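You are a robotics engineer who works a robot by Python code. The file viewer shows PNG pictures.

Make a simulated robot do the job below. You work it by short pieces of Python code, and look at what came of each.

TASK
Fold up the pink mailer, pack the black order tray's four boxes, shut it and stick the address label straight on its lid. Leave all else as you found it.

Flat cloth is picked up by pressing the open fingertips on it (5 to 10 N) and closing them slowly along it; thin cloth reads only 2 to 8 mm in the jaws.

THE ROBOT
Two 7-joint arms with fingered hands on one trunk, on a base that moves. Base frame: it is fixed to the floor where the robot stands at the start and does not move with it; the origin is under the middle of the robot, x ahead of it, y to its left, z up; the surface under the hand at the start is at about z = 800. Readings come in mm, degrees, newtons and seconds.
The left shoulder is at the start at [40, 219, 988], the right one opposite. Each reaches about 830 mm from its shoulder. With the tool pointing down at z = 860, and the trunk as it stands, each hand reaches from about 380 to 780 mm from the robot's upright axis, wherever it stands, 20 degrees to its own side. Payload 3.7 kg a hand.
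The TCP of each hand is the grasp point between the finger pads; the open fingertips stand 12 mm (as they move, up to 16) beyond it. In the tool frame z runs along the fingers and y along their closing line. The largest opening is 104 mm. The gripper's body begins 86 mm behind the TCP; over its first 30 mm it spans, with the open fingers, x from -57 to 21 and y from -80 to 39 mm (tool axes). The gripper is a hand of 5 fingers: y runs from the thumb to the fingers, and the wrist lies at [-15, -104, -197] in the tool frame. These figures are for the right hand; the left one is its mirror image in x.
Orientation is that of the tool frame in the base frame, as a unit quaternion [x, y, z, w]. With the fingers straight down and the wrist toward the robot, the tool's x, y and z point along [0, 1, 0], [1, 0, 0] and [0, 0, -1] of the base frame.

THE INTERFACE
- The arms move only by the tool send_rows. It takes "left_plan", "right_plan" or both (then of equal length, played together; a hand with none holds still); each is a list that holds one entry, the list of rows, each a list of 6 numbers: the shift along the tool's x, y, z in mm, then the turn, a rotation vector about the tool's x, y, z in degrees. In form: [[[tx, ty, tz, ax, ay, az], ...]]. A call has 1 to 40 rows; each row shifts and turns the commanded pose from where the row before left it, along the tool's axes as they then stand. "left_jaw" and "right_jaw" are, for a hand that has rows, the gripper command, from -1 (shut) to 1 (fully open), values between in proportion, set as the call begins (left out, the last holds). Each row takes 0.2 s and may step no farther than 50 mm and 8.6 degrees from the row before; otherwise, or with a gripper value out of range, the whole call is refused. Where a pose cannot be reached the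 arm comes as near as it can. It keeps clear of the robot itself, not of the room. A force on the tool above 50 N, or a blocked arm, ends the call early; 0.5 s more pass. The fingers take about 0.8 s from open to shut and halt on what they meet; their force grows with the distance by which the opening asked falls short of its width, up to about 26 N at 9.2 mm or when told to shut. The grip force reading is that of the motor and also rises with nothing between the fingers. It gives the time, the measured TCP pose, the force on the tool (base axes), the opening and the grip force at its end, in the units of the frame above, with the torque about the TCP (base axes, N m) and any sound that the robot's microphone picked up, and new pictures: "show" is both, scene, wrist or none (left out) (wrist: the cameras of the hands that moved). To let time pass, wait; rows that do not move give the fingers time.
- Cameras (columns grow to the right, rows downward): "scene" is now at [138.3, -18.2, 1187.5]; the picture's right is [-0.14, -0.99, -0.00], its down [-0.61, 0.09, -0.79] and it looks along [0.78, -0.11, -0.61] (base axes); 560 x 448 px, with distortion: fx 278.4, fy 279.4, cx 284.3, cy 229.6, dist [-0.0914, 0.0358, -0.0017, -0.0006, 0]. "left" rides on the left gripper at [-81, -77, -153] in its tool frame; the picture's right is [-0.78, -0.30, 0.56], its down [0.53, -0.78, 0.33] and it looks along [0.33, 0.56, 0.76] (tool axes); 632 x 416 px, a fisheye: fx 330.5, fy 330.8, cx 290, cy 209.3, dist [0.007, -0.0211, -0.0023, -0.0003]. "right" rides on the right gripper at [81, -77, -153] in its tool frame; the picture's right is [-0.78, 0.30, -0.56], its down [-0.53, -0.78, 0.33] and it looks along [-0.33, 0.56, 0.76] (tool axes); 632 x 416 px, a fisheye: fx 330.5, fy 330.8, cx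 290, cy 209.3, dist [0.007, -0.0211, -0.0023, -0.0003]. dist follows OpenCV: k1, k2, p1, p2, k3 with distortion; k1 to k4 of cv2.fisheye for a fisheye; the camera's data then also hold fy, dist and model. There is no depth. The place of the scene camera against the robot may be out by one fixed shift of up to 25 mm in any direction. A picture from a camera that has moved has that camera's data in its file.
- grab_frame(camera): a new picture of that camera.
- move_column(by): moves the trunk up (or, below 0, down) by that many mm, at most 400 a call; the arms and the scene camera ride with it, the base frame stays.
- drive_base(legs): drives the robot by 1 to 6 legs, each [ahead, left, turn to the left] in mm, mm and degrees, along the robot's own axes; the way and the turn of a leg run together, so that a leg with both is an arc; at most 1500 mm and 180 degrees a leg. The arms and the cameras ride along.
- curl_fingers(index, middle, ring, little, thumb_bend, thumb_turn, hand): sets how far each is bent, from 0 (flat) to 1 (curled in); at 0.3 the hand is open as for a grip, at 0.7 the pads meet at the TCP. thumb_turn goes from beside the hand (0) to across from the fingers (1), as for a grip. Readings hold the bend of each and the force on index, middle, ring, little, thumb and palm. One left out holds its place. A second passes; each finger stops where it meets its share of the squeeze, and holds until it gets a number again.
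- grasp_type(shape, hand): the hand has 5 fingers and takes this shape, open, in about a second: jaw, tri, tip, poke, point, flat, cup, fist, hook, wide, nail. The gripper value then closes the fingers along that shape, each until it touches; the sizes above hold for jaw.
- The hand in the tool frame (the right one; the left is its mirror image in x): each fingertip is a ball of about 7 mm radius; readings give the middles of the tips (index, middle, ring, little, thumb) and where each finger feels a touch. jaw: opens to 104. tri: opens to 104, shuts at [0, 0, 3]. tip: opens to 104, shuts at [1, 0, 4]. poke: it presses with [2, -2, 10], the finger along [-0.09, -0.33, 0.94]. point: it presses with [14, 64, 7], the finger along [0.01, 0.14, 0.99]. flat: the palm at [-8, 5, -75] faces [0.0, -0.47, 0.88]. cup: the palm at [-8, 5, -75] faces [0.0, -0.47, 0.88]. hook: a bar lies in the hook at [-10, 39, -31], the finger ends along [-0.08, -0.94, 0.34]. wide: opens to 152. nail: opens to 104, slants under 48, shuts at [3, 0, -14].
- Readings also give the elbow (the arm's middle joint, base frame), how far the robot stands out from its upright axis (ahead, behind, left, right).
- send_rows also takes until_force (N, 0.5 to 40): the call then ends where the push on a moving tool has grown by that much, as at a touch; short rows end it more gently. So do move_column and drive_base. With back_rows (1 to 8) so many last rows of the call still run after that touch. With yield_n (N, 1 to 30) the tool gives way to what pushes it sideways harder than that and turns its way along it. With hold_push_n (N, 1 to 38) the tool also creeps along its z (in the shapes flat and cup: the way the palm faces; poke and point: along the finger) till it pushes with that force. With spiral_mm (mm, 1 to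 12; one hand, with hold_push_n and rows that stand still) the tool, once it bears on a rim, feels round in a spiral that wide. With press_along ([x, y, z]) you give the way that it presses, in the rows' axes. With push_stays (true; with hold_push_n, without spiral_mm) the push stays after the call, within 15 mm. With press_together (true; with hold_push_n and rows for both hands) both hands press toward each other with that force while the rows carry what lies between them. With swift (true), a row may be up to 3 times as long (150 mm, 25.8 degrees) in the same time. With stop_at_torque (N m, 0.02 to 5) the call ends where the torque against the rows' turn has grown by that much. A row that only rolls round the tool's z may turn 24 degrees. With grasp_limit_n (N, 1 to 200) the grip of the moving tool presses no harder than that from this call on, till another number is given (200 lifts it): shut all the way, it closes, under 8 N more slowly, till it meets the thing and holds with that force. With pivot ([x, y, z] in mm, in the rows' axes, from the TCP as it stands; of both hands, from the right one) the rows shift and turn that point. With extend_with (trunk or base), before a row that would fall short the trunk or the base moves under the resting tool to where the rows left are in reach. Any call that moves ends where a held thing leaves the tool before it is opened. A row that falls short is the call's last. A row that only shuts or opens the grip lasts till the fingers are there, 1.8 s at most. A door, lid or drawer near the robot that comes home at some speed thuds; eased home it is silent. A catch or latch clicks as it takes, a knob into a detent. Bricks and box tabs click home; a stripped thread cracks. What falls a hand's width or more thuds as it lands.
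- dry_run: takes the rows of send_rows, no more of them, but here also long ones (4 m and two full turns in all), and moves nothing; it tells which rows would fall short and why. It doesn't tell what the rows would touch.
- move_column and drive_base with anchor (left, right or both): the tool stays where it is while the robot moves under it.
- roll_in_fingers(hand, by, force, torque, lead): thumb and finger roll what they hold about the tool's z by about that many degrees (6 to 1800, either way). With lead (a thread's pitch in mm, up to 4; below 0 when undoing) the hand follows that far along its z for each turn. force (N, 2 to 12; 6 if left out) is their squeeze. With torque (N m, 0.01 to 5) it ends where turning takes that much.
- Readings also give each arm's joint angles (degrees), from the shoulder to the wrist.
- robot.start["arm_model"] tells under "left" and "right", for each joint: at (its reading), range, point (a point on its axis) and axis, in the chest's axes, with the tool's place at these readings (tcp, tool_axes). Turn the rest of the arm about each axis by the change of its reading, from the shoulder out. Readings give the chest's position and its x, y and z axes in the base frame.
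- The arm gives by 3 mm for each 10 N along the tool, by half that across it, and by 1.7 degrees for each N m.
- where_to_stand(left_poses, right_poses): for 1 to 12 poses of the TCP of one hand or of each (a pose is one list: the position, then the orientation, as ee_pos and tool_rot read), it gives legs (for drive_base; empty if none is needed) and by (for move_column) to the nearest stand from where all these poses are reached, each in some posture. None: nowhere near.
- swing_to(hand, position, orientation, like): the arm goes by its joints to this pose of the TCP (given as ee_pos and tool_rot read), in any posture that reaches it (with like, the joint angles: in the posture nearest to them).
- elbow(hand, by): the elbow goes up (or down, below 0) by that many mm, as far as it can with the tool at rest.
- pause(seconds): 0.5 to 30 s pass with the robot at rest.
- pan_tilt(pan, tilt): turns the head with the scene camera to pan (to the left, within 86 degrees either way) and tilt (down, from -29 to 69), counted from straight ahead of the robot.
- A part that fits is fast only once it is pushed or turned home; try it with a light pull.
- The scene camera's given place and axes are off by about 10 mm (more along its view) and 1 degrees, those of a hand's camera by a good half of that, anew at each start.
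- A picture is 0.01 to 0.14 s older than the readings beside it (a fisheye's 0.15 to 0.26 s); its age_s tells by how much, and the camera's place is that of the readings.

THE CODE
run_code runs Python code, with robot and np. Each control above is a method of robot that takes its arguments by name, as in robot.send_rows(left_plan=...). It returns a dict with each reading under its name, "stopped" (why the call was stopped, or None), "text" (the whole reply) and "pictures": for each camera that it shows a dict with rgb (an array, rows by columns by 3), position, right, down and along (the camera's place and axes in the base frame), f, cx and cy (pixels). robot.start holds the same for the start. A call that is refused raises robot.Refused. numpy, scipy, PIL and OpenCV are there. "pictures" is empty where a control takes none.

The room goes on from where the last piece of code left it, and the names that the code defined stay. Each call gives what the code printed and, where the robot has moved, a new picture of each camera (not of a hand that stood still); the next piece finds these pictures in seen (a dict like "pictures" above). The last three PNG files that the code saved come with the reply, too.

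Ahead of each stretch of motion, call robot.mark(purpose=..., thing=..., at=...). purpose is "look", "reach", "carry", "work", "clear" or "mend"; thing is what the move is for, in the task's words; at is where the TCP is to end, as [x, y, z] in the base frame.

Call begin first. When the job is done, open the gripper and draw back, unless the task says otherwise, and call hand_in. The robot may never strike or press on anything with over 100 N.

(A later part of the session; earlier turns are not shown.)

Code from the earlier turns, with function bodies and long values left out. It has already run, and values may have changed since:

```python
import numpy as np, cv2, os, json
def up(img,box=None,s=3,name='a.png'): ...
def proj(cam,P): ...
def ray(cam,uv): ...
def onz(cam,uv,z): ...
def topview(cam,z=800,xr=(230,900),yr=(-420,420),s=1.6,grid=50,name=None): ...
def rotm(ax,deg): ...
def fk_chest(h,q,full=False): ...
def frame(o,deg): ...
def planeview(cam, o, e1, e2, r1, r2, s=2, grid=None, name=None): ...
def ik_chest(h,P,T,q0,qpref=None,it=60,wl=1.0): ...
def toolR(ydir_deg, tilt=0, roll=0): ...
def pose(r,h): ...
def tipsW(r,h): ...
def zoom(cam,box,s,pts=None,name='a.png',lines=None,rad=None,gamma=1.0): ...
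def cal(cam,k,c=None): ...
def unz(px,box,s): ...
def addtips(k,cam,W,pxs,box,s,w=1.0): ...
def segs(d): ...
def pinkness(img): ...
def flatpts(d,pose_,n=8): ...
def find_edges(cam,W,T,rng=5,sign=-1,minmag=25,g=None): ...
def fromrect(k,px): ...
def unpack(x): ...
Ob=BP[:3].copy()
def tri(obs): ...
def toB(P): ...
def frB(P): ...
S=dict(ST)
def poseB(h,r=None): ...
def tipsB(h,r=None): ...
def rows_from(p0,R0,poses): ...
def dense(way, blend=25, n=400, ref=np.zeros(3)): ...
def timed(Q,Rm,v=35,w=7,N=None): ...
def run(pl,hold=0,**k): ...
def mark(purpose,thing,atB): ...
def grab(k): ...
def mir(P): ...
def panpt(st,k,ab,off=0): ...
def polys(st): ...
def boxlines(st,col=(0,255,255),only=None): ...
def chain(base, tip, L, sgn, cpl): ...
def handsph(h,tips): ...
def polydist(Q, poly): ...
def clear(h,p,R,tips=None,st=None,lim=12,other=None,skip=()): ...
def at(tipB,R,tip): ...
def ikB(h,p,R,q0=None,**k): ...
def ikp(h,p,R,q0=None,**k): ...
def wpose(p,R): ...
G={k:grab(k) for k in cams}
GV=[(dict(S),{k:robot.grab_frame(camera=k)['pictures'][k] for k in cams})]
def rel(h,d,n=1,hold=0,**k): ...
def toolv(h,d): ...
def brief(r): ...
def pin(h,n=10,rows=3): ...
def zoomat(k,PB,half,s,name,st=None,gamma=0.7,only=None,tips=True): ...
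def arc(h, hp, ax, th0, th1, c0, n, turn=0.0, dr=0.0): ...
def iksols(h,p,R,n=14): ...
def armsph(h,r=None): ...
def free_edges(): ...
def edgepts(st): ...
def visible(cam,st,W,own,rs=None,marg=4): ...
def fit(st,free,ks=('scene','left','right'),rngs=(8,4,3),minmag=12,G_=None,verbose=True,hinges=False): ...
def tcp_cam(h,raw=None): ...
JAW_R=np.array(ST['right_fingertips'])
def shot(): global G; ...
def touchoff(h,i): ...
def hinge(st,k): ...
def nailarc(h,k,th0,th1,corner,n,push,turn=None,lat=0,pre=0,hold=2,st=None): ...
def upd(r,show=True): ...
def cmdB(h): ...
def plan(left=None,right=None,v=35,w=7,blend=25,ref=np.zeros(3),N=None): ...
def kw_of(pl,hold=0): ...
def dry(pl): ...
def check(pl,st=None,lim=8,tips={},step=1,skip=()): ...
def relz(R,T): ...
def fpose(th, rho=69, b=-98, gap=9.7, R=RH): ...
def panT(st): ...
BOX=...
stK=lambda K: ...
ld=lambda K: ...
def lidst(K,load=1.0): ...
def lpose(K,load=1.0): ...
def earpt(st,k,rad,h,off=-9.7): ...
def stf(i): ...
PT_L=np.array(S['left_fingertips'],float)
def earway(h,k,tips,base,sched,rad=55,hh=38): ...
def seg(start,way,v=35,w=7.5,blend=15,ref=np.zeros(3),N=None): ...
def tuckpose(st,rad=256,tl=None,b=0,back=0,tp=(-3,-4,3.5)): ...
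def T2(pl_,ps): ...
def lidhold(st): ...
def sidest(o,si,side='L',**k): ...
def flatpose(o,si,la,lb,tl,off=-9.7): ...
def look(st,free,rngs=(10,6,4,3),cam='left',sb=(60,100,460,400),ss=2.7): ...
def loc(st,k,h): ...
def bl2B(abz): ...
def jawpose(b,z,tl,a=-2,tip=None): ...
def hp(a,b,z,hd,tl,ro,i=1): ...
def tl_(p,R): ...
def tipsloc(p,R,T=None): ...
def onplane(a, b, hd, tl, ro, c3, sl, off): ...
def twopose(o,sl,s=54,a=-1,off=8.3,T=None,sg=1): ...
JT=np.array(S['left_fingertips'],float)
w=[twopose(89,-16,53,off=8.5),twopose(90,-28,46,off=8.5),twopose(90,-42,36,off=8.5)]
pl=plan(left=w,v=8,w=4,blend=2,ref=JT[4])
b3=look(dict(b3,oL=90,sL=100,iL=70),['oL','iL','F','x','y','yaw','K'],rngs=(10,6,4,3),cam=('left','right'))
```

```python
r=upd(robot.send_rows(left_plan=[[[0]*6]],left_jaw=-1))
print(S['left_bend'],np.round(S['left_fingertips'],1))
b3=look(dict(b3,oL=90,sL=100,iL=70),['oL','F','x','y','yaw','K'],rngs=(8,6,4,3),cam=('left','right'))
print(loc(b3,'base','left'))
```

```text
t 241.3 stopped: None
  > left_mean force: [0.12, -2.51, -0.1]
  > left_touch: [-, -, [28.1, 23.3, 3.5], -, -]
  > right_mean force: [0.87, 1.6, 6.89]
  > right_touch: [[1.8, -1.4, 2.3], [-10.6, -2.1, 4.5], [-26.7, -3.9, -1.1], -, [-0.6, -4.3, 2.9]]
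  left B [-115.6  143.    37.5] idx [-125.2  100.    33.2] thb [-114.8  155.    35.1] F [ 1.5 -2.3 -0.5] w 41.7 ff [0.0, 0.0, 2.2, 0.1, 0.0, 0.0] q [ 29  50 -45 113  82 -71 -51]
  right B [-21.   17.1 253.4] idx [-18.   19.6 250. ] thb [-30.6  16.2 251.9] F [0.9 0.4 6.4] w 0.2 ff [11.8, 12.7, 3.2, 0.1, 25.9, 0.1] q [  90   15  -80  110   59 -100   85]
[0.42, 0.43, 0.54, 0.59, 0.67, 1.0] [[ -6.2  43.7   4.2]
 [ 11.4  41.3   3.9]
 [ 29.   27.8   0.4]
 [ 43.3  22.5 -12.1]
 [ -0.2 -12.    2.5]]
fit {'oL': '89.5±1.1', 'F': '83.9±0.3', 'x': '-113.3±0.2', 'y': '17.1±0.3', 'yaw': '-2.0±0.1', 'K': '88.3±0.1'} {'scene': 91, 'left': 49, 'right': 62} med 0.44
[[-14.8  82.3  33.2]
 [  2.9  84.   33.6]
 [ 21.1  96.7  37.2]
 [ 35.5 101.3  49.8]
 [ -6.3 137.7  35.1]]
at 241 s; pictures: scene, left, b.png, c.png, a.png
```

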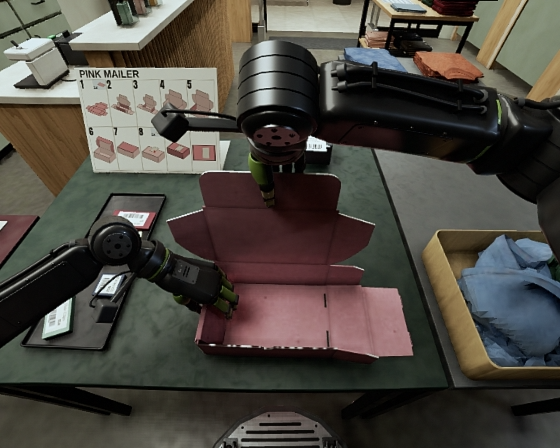

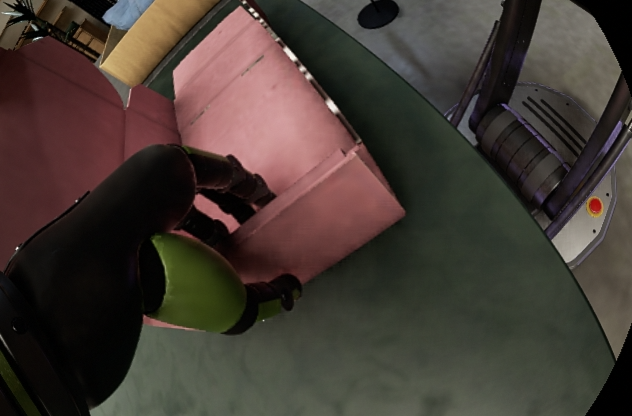

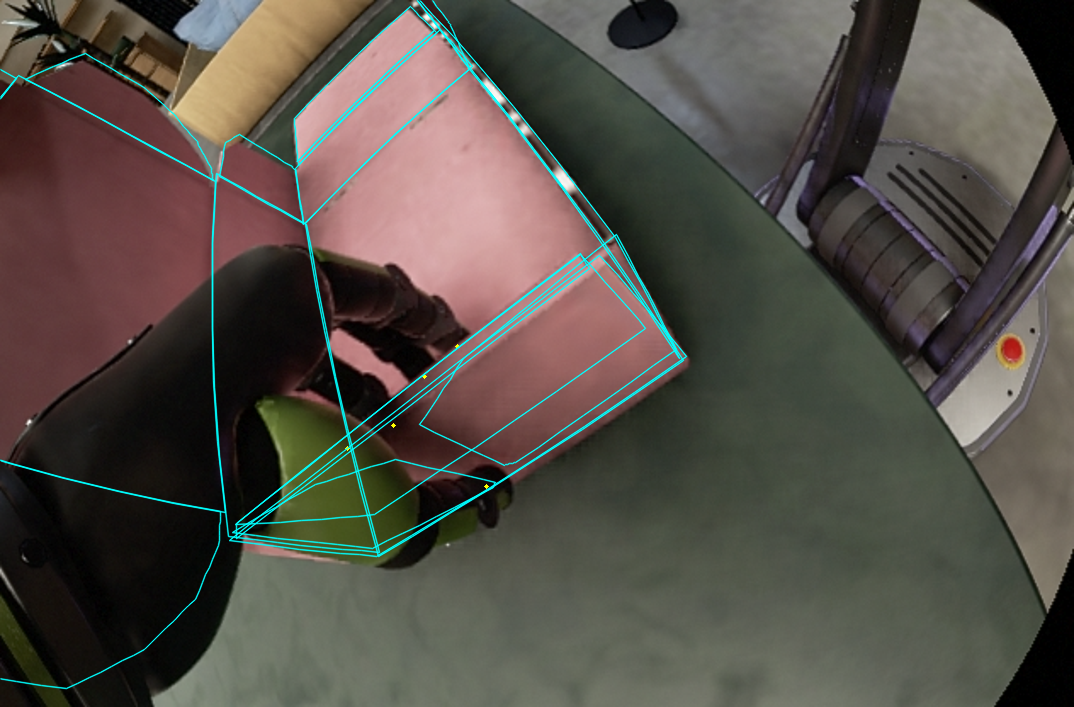

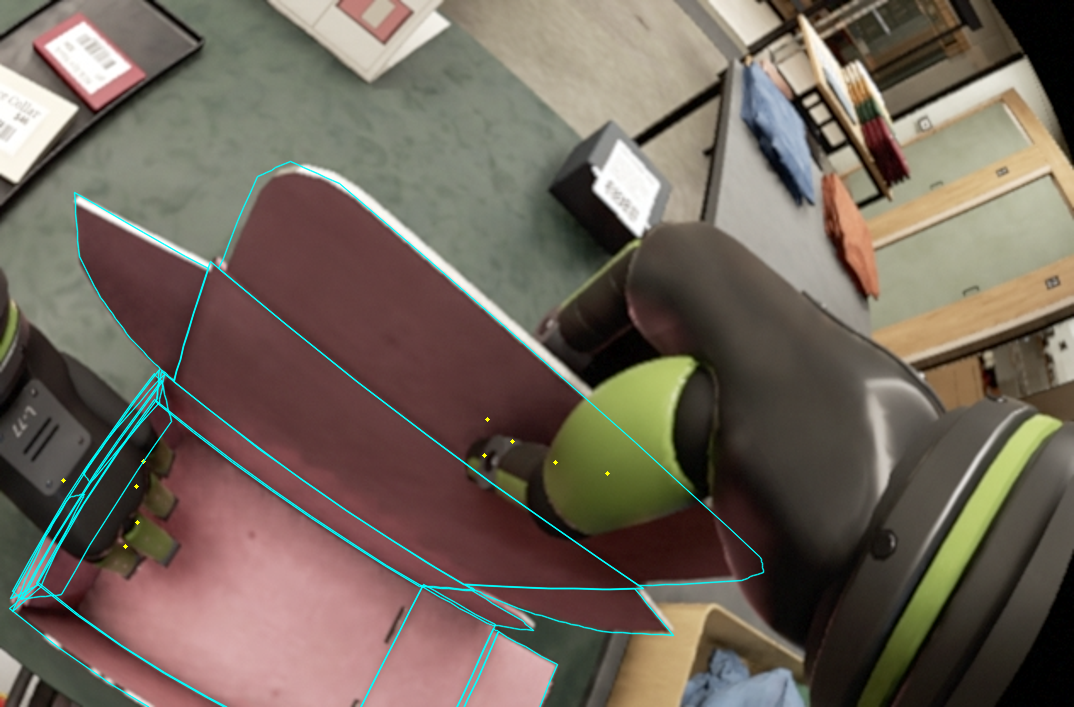

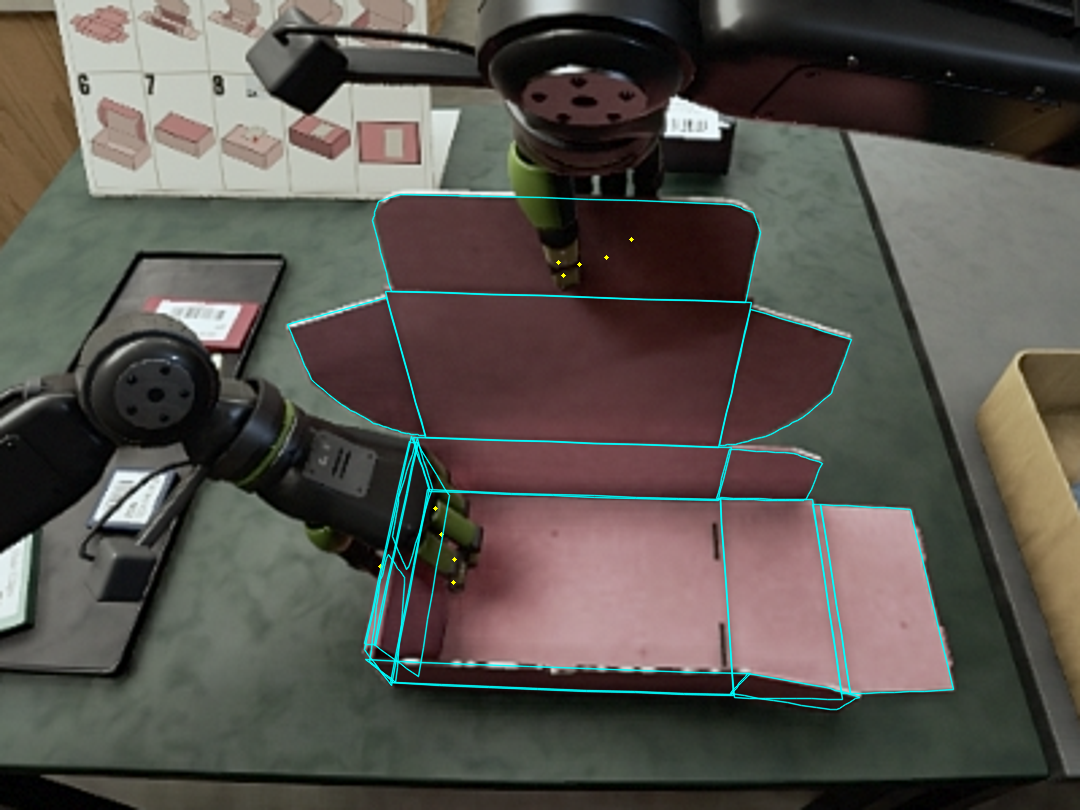

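```python
r=upd(robot.pause(seconds=1.5))
print(S['left_bend'],np.round(S['left_fingertips'],1)); print(loc(b3,'base','left'))
```

```text
t 244.2 stopped: None
  > left_mean force: [0.11, 0.43, -0.07]
  > left_touch: [[-6.6, 22.1, 4.9], [9.5, 21.1, 4.4], [27.0, 20.3, 1.1], -, [-1.1, -0.4, -0.2]]
  > right_mean force: [0.49, -0.07, 6.38]
  > right_touch: [[1.7, -1.7, 3.8], [-9.9, -1.6, 2.8], [-25.8, -4.2, -0.9], -, [0.2, -3.9, 1.7]]
  left B [-116.3  144.6   38.2] idx [-124.1  119.    35.3] thb [-116.7  150.5   38.6] F [0.1 0.3 0. ] w 27.4 ff [9.4, 5.3, 2.2, 0.1, 17.9, 0.1] q [ 29  50 -45 113  83 -71 -51]
  right B [-21.1  17.2 253.1] idx [-18.1  19.7 249.7] thb [-30.8  16.3 251.6] F [-0.3  0.3  6.6] w 0.2 ff [10.5, 11.7, 3.4, 0.0, 24.6, 0.1] q [  90   15  -80  110   59 -100   85]
[0.56, 0.56, 0.57, 0.59, 0.65, 1.0] [[ -5.8  26.1   2.8]
 [  9.8  26.2   3.3]
 [ 27.7  25.2  -0.4]
 [ 41.9  24.6 -11.6]
 [ -0.8  -5.9  -0.4]]
[[-14.4 101.4  35.3]
 [  1.2 100.7  34.9]
 [ 19.1 100.9  38.7]
 [ 33.3 100.9  49.9]
 [ -8.  133.2  38.6]]
at 244 s; pictures: scene, left
```

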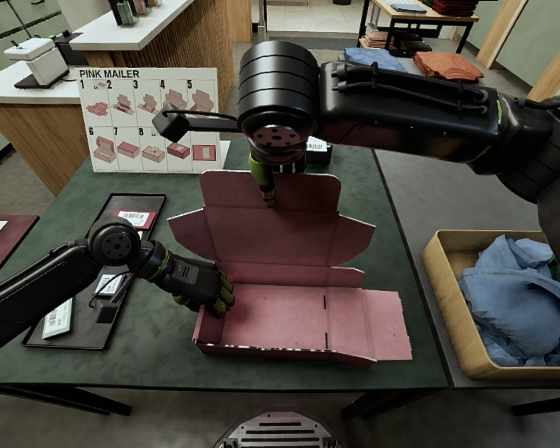

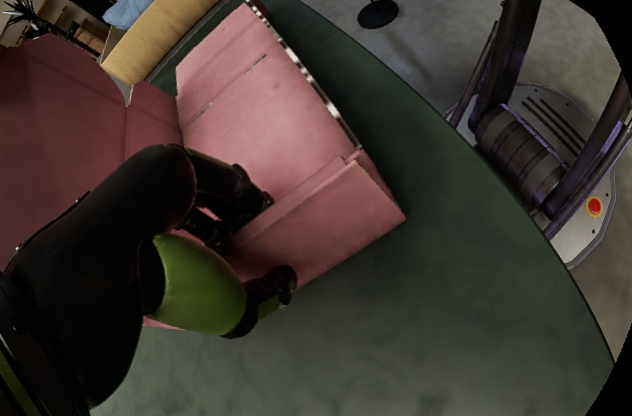

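```python
shot(); b3=fit(dict(b3),['oL','F','x','y','yaw','K'],rngs=(6,4,3))
for s_,i_ in ((100,62),(125,36),(145,14)):
    st=dict(b3,oL=90,sL=s_,iL=i_); Rr,tt=panT(st)['base']
    print(s_,i_,'c3',np.round((panpt(st,'iL',(0,208.3))-tt)@Rr,1),'edge',np.round((panpt(st,'iL',(0,285))-tt)@Rr,1),'tips',loc(st,'iL','left')[:3].tolist())
zoom(G['scene'],(180,265,260,365),10,None,'a.png',None,gamma=0.55)
zoom(G['left'],(280,120,420,260),7.5,None,'b.png',None,gamma=0.6)
zoom(G['right'],(0,190,150,400),5,None,'c.png',None,gamma=0.55)
```

```text
fit {'oL': '92.7±0.8', 'F': '85.4±0.4', 'x': '-116.4±0.3', 'y': '18.7±0.3', 'yaw': '-3.0±0.1', 'K': '87.6±0.1'} {'scene': 93, 'left': 45, 'right': 62} med 0.45
100 62 c3 [ -0.  117.5  76.3] edge [ 0.  93.8  3.4] tips [[-13.0, 252.7, -4.2], [2.6, 253.3, -4.5], [20.5, 249.6, -5.2]]
125 36 c3 [ -0.  118.6  73.7] edge [-0.  93.6  1.1] tips [[-13.0, 250.6, -5.3], [2.6, 251.2, -5.6], [20.5, 247.5, -6.3]]
145 14 c3 [  0.  120.2  72. ] edge [ 0.  92.7  0.4] tips [[-13.0, 249.8, -5.9], [2.6, 250.4, -6.2], [20.5, 246.7, -7.1]]
at 244 s; pictures: a.png, b.png, c.png
```

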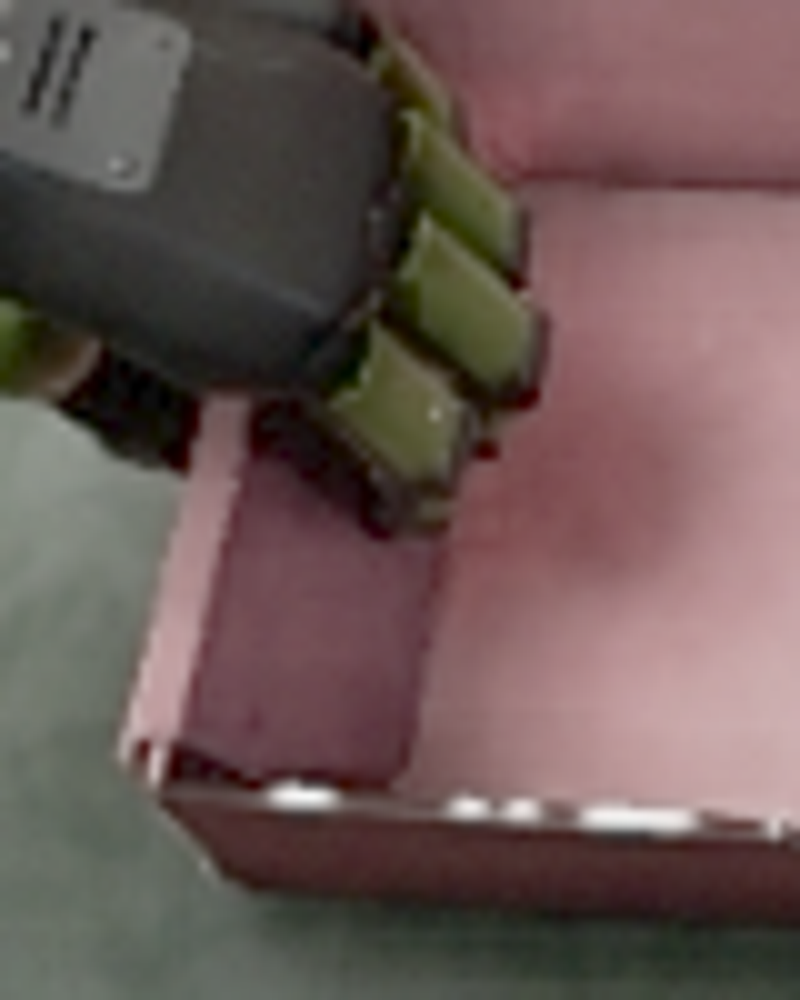

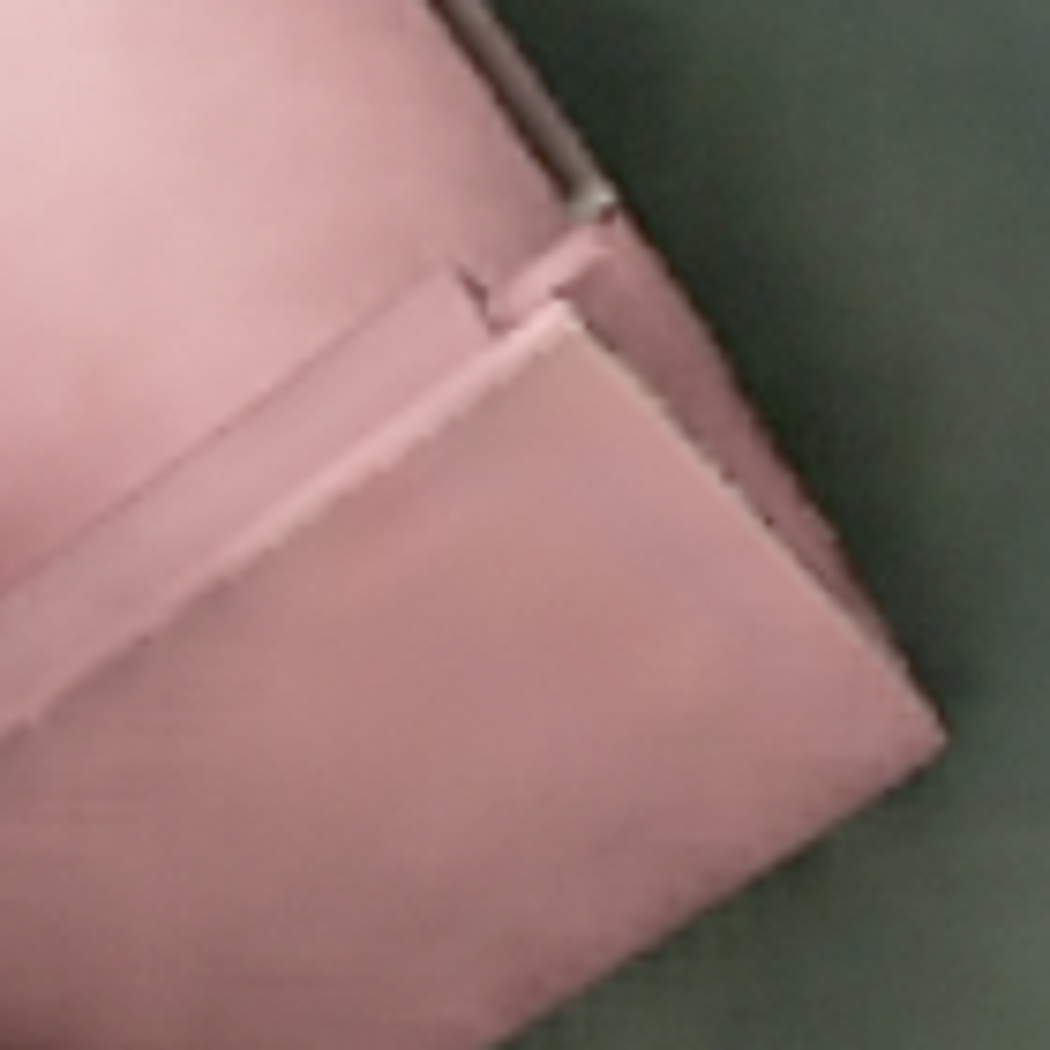

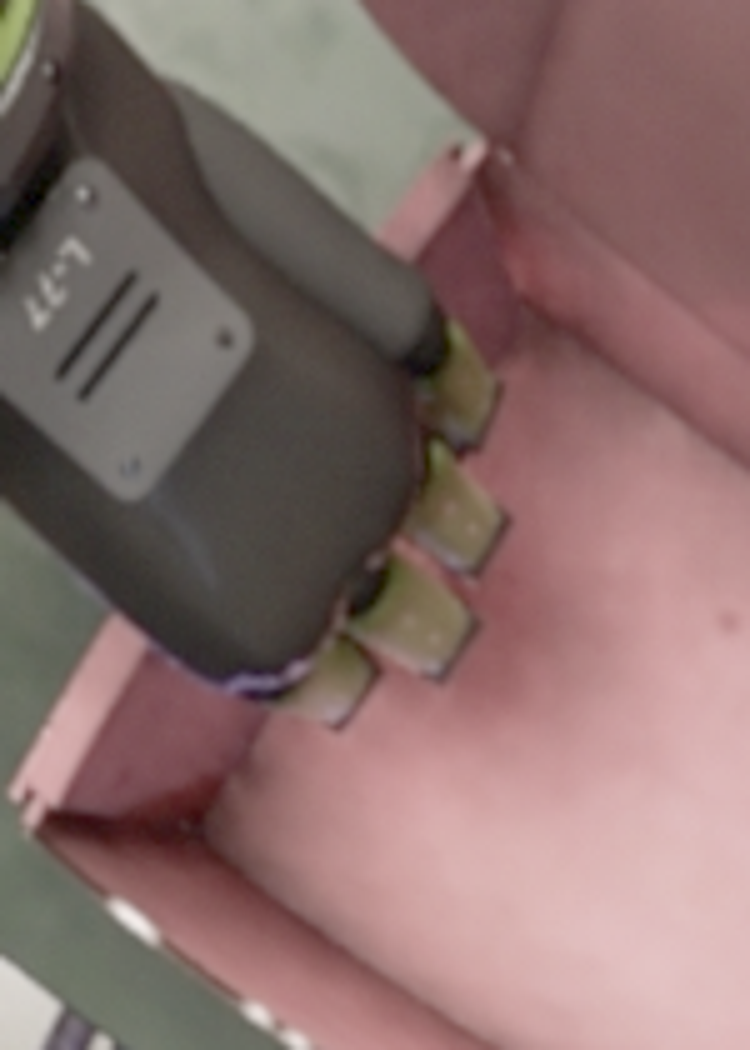

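```python
BOX.update({k:b3[k] for k in ('x','y','yaw','F','K')}); Rr0,tt0=panT(BOX)['base']
P_=toB(onz(G['scene'],np.array([[222,338.],[223.5,325]]),Ob[2]+2)); print('edge',np.round((P_-tt0)@Rr0,1))
p,R=cmdB('left'); piv=np.array([0,3,2.]); c=p+R@piv
ax=Rr0@np.array([1.,0,0])
w=[at(c,rotm(ax,-a_)@R,piv) for a_ in (4,8,12)]
print(np.round(tipsloc(*w[-1],np.array(S['left_fingertips'])),1))
mark('work','pink mailer left inner wall (press it out until the tabs click)',w[-1][0])
r=run({'left':w,'cmd':True},hold=3)
print(S['left_bend']); print(loc(b3,'base','left'))
```

```text
edge [[-49.1  90.5   2. ]
 [-22.4  92.1   2. ]]
[[-13.  100.1  40.1]
 [  2.6  99.5  39.8]
 [ 20.5 100.8  43.4]
 [ 34.7 103.4  54.3]
 [ -7.2 131.9  36.7]]
t 245.9 stopped: None
  > left_mean force: [0.13, 3.23, 0.05]
  > left_touch: [[-5.5, 14.8, 1.6], [10.2, 14.2, 0.3], [27.5, 13.2, -1.2], [41.7, 15.5, -13.3], [-2.0, 6.3, 0.0]]
  > right_mean force: [0.12, -2.25, 6.79]
  > right_touch: [[5.8, -1.2, 3.5], [-10.6, -2.5, 3.6], [-26.6, -3.0, -1.4], -, [-0.1, -5.3, 1.8]]
  left B [-117.1  146.2   36.6] idx [-123.5  127.7   37.6] thb [-117.8  145.9   37.6] F [-1.4  2.7 -0.4] w 19.4 ff [8.9, 3.6, 2.2, 0.6, 17.4, 0.0] q [ 22  52 -40 108  96 -66 -66]
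  right B [-20.6  16.1 253.8] idx [-18.1  21.1 250.5] thb [-30.2  15.2 252.3] F [-0.4  0.1  6.1] w 0.2 ff [10.8, 10.1, 4.2, 0.1, 24.8, 0.0] q [  90   15  -80  110   59 -100   85]
[0.61, 0.62, 0.62, 0.62, 0.77, 1.0]
[[-12.8 108.5  37.6]
 [  3.4 108.1  38.2]
 [ 19.  107.5  40.3]
 [ 35.  108.3  53.3]
 [ -8.1 126.9  37.6]]
at 246 s; pictures: scene, left
```

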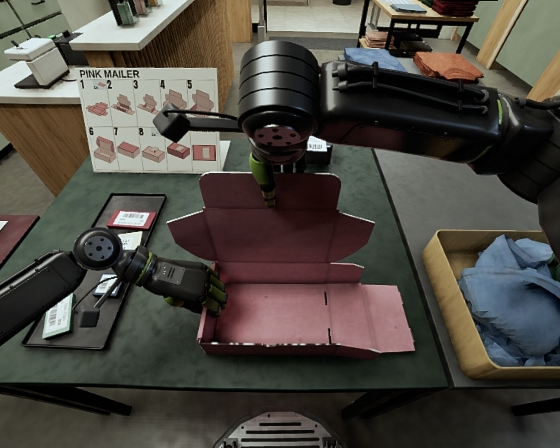

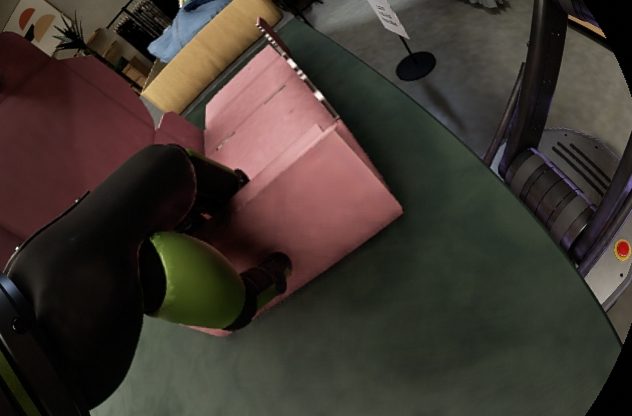

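```python
print([l for l in r['text'].split('\n') if not l.startswith(('left_','right_'))])
shot(); b3=fit(dict(b3,oL=90,sL=90,iL=90),['oL','F','x','y','yaw','K','roll'],rngs=(6,4,3))
zoom(G['scene'],(180,265,260,365),10,None,'a.png',None,gamma=0.55)
zoom(G['left'],(270,90,420,240),7,None,'b.png',None,gamma=0.6)
zoom(G['right'],(0,190,150,400),5,None,'c.png',None,gamma=0.55)
```

```text
['clock: 245.9', "left joints allow a turn about the tool's z of: [160.0, -160.0]", 'trunk travel left (down, up): [-440.0, 31.0]', 'robot x, y, heading: [-4.1, -0.9, -12.3]', 'stands out: [491.0, 315.0, 541.0, 341.0]', 'chest position: [1.9, 2.3, 1203.2]', 'chest axes: [[0.9781, -0.2079, -0.0014], [0.2079, 0.9781, -0.0014], [0.0017, 0.001, 1.0]]', 'head pan, tilt: [0.1, 50.1]']
fit {'oL': '88.1±0.9', 'F': '85.6±0.3', 'x': '-112.4±0.4', 'y': '13.3±0.4', 'yaw': '-0.4±0.1', 'K': '88.1±0.1', 'roll': '-0.1±0.1'} {'scene': 102, 'left': 72, 'right': 72} med 0.55
at 246 s; pictures: a.png, b.png, c.png
```

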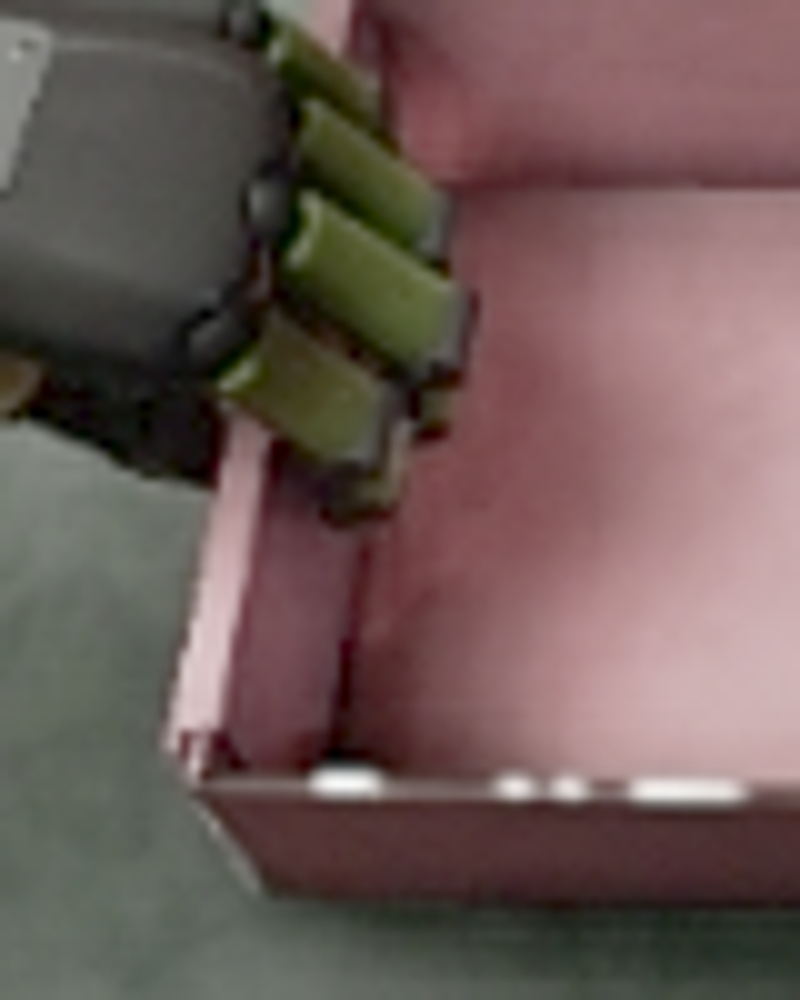

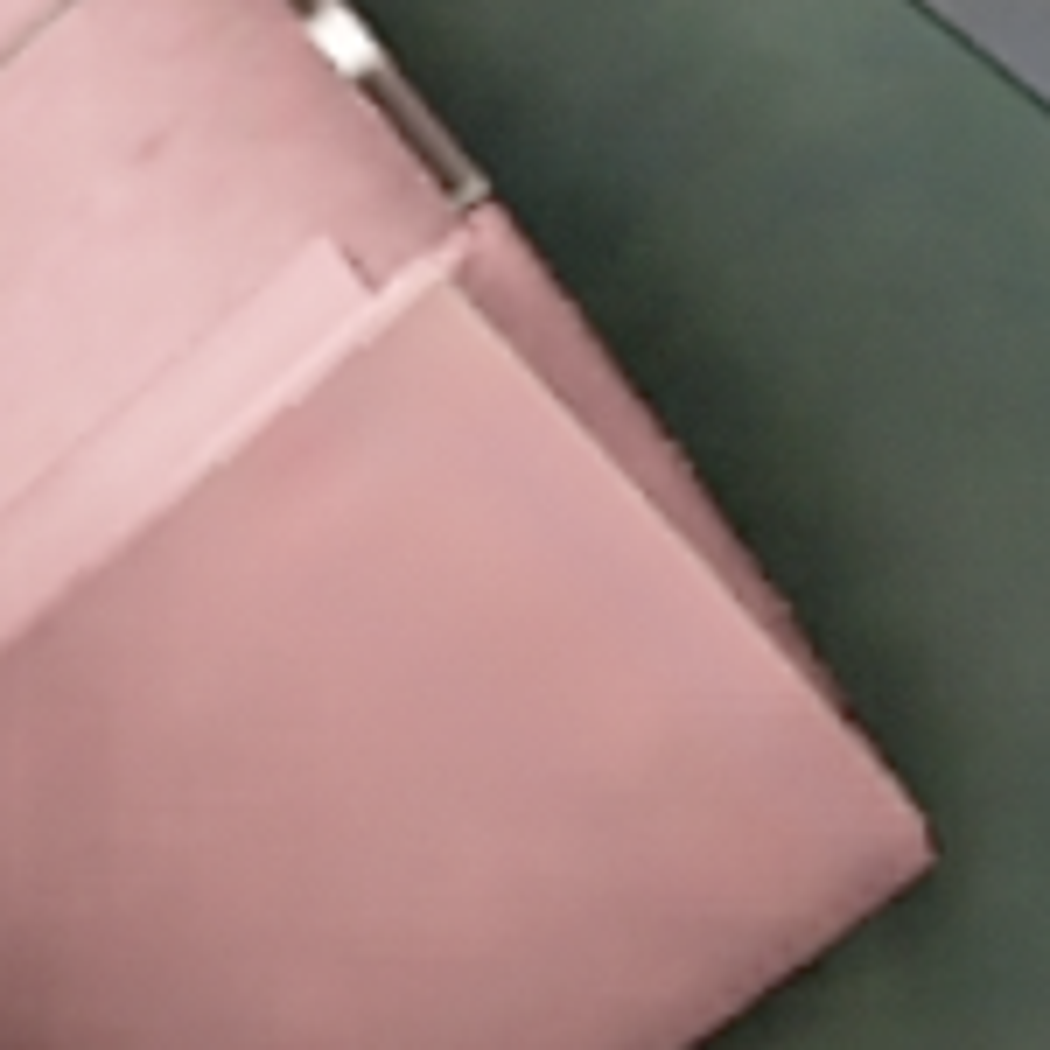

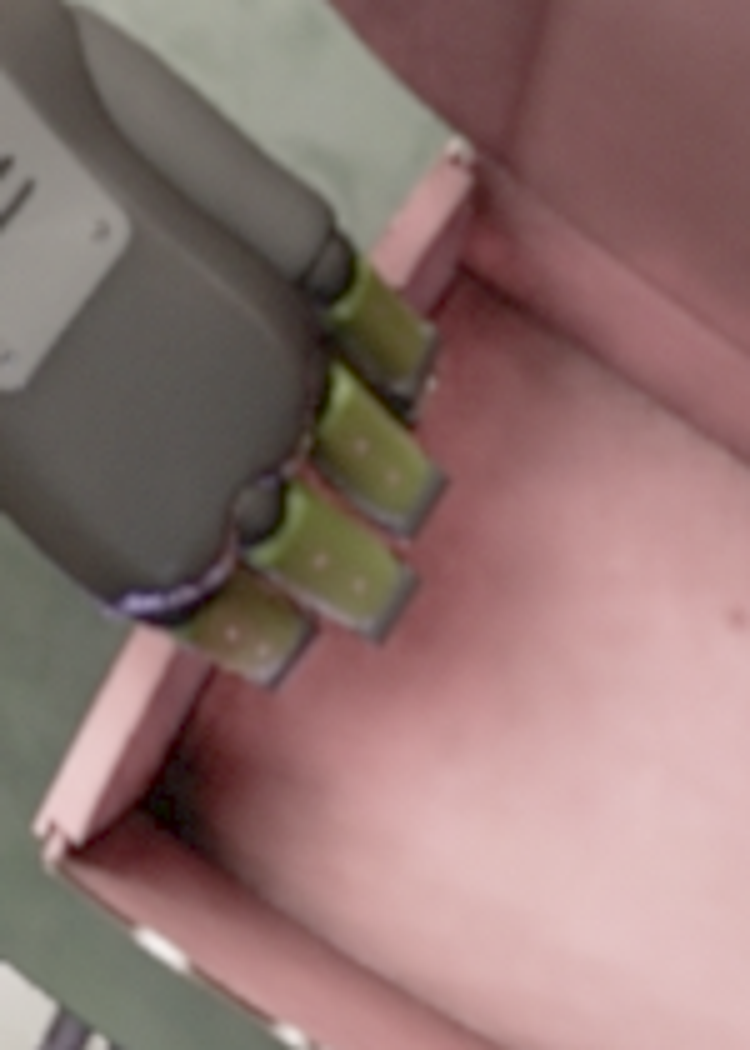

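```python
BOX.update({k:b3[k] for k in ('x','y','yaw','F','K')}); Rr0,tt0=panT(BOX)['base']
T_=np.array(S['left_fingertips']); p,R=poseB('left'); piv=(T_[4]+T_[0])/2; c=p+R@piv; ax=Rr0@np.array([1.,0,0])
pc,Rc=cmdB('left'); c=pc+Rc@piv
w=[at(c,rotm(ax,a_)@Rc,piv) for a_ in (3,6,9,12,15)]
mark('work','pink mailer left inner wall (press its top down)',w[-1][0])
r=run({'left':w,'cmd':True},hold=3,hold_push_n=12,press_along=toolv('left',[0,0,-1]))
print([l for l in r['text'].split('\n') if not l.startswith(('left_','right_'))][:3])
print(S['left_bend']); print(loc(b3,'base','left'))
```

```text
t 247.6 stopped: None
  > left_mean force: [-2.93, 4.43, 14.83]
  > left_touch: [[-5.6, 15.0, 2.9], [10.3, 12.4, 1.8], [26.4, 12.3, 0.0], -, [-0.1, 4.9, -1.5]]
  > right_mean force: [-0.01, -1.44, 6.71]
  > right_touch: [[5.7, -1.0, 3.1], [-10.1, -1.6, 3.8], [-27.0, -2.5, -2.2], -, [0.0, -4.4, 1.6]]
  > heard: click, click
  left B [-118.7  144.5   36.4] idx [-125.2  126.5   32.7] thb [-119.4  144.8   35.9] F [-3.5  2.7 13.7] w 18.7 ff [9.6, 4.1, 2.7, 0.0, 19.7, 0.1] q [ 30  49 -47 113  81 -73 -50]
  right B [-21.   16.3 253.9] idx [-18.5  21.4 250.6] thb [-30.7  15.4 252.4] F [ 0.5 -1.6  6.7] w 0.2 ff [9.6, 10.9, 4.4, 0.1, 24.8, 0.0] q [  90   15  -80  110   59 -100   85]
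['clock: 247.6', "left joints allow a turn about the tool's z of: [120.0, -160.0]", 'trunk travel left (down, up): [-440.0, 31.0]']
[0.62, 0.63, 0.63, 0.62, 0.76, 1.0]
[[-13.6 113.   33. ]
 [  2.6 112.6  33.9]
 [ 18.8 112.   37.3]
 [ 33.2 107.8  47.5]
 [ -8.  131.4  36.2]]
at 248 s; pictures: scene, left
```

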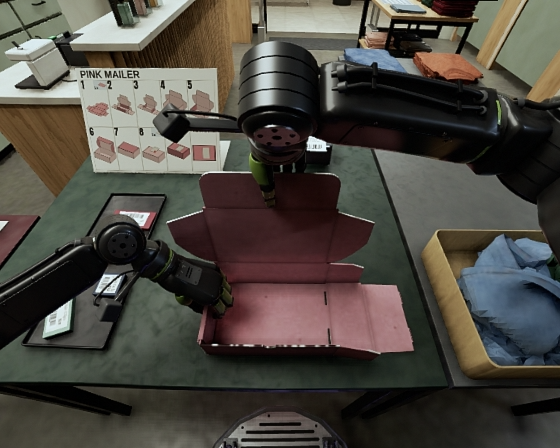

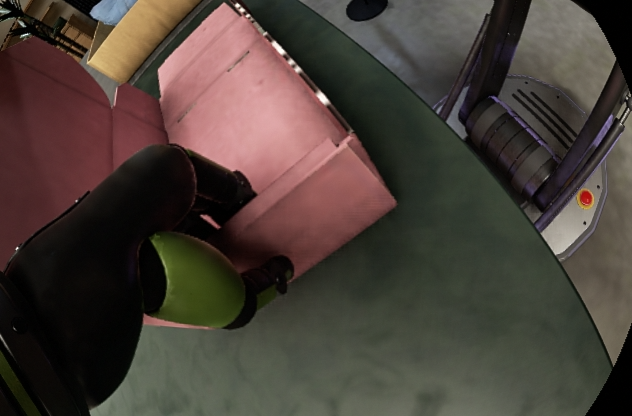

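```python
for S_,_ in GV:
    if S_.get('left_shape')=='point': PB_=S_['left_bend']
print('point bends',PB_)
shot(); b3=fit(dict(b3,oL=90,sL=90,iL=90,eFL=90,eKL=90),['F','x','y','yaw','K'],rngs=(6,4,3))
BOX.update({k:b3[k] for k in ('x','y','yaw','F','K','oL','sL','iL','eFL','eKL')})
dv=np.array([-62-BOX['x'],113-BOX['y'],0.])
pL,RL=poseB('left'); pLc,RLc=cmdB('left')
PT_R=PT_L*[-1,1,1]
pR,RR=cmdB('right')
preE=at((75,-135,135),toolR(35,0,10),PT_R[0])
AR=[(pR+[0,0,1],RR)]+seg((pR,RR),[(pR+[3,0,72],RR),(np.array([0,-70,325.]),toolR(10,-3)),(np.array([20,-135,250.]),toolR(22,-2,4)),preE],36,7,25)
n=len(AR); print(n)
AL=seg((pLc,RLc),[(pL+[0,0,0.3],RL)],10,N=3); AL+=seg(AL[-1],[(pL+dv+[0,0,0.3],RL)],18); AL+=[AL[-1]]*(n-len(AL))
pl={'left':AL,'right':AR,'cmd':True}
J62=np.array(JAW_R,float); J62[:4,1]-=20; J62[4,1]+=20
def stA(i): d=AL[i][0]-pL; return dict(BOX,x=BOX['x']+d[0],y=BOX['y']+d[1],K=85)
for i in range(n): print(i,np.round(AR[i][0]),np.round(AL[i][0]),clear('right',*AR[i],tips=J62,st=stA(i),lim=25,other=('left',*AL[i],None)))
dry(pl)
```

```text
point bends [0.29, 1.0, 1.0, 1.0, 0.98, 0.87]
fit {'F': '83.7±0.3', 'x': '-112.5±0.3', 'y': '13.9±0.3', 'yaw': '-0.7±0.1', 'K': '88.1±0.1'} {'scene': 94, 'left': 49, 'right': 68} med 0.61
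13
0 [-21.  17. 253.] [-118.  144.   34.] {'T': ('i0', 9.0)}
1 [-21.  17. 267.] [-118.  144.   35.] {'T': ('i0', 17.3)}
2 [-19.  16. 302.] [-119.  145.   37.] {'T': ('i2', 17.2)}
3 [-14.  -5. 324.] [-115.  151.   37.] {'T': ('i2', 23.4)}
4 [ -7. -39. 325.] [-108.  165.   37.] {'T': ('i2', 23.5)}
5 [  1. -72. 318.] [-101.  180.   37.] {'T': ('i2', 23.6)}
6 [  8. -96. 295.] [-93. 194.  37.] {}
7 [  15. -118.  270.] [-86. 208.  37.] {}
8 [  20. -137.  242.] [-79. 223.  37.] {}
9 [  24. -151.  210.] [-71. 237.  37.] {}
10 [  27. -164.  178.] [-68. 244.  37.] {}
11 [  30. -177.  146.] [-68. 244.  37.] {}
12 [  31. -182.  131.] [-68. 244.  37.] {}
dry: every row is in reach []
at 248 s; pictures: scene
```

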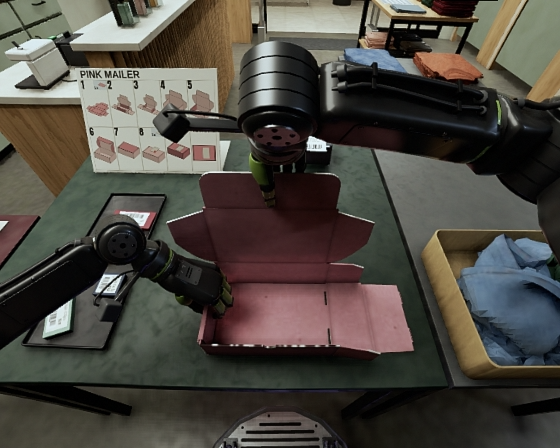

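```python
mark('carry','pink mailer (slide it clear of the basket)',AL[-1][0])
r=run(pl,right_jaw=0.2)
mark('reach','pink mailer back right ear',(30,-65,35))
r=upd(robot.curl_fingers(index=0.29,middle=1.0,ring=1.0,little=1.0,thumb_bend=0.98,thumb_turn=0.87,hand='right'))
print(S['right_bend'],np.round(S['right_fingertips'],1))
b3=look(dict(BOX,x=-62,y=113,K=84),['x','y','yaw','K','F','eKR','eFR','roll'],rngs=(12,8,5,3),cam=('right','left'))
```

```text
t 251.3 stopped: None
  > left_touch: [[-5.9, 15.3, 2.6], [10.2, 14.3, 3.0], [26.9, 11.1, -0.9], -, [0.0, 5.1, -1.5]]
  left B [-68.  243.6  37.2] idx [-75.7 225.3  33.8] thb [-68.8 243.9  36.7] F [-0.1 -0.9  3.8] w 17.3 ff [11.0, 4.3, 3.5, 0.0, 16.7, 0.0] q [ 32  54 -41  98  92 -77 -69]
  right B [  29.6 -183.7  129.3] idx [  56.6 -156.   127. ] thb [  -2.2 -205.2  126.7] F [-0.6 -0.5 -0.1] w 62.0 ff [0.1, 0.0, 0.0, 0.1, 0.1, 0.0] q [ 66  56 -73 104  78 -52  13]
t 252.6 stopped: None
  > left_mean force: [-0.22, -1.83, 3.64]
  > left_touch: [[-5.3, 15.2, 3.2], [10.2, 14.3, 3.4], [26.7, 11.7, -0.8], -, [-0.1, 5.4, -0.9]]
  > right_mean force: [0.02, -0.19, 0.03]
  left B [-68.  243.6  37.2] idx [-75.7 225.3  33.8] thb [-68.8 243.9  36.7] F [ 0.4 -2.4  3.8] w 17.3 ff [10.9, 4.4, 3.6, 0.0, 16.9, 0.0] q [ 32  54 -41  98  92 -77 -69]
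  right B [  29.7 -183.6  129.4] idx [  73.2 -146.2  127. ] thb [  51.  -154.7  161.8] F [ 0.1 -0.8  0.7] w 26.6 ff [0.0, 0.1, 0.1, 0.0, 0.1, 0.1] q [ 66  56 -73 104  78 -52  13]
[0.32, 0.77, 0.76, 0.75, 0.95, 0.94] [[  5.2  57.1   3.1]
 [-10.8  -3.2 -12.6]
 [-25.   -4.3 -13. ]
 [-37.   -0.7 -18.4]
 [ 17.1  33.8 -30. ]]
fit {'x': '-59.6±0.3', 'y': '112.2±0.4', 'yaw': '0.2±0.1', 'K': '87.8±0.1', 'F': '83.9±0.4', 'eKR': '-0.8±0.6', 'eFR': '-8.5±0.8', 'roll': '0.1±0.1'} {'scene': 104, 'left': 55, 'right': 38} med 0.44
at 253 s; pictures: scene, right, left, b.png, c.png, a.png
```

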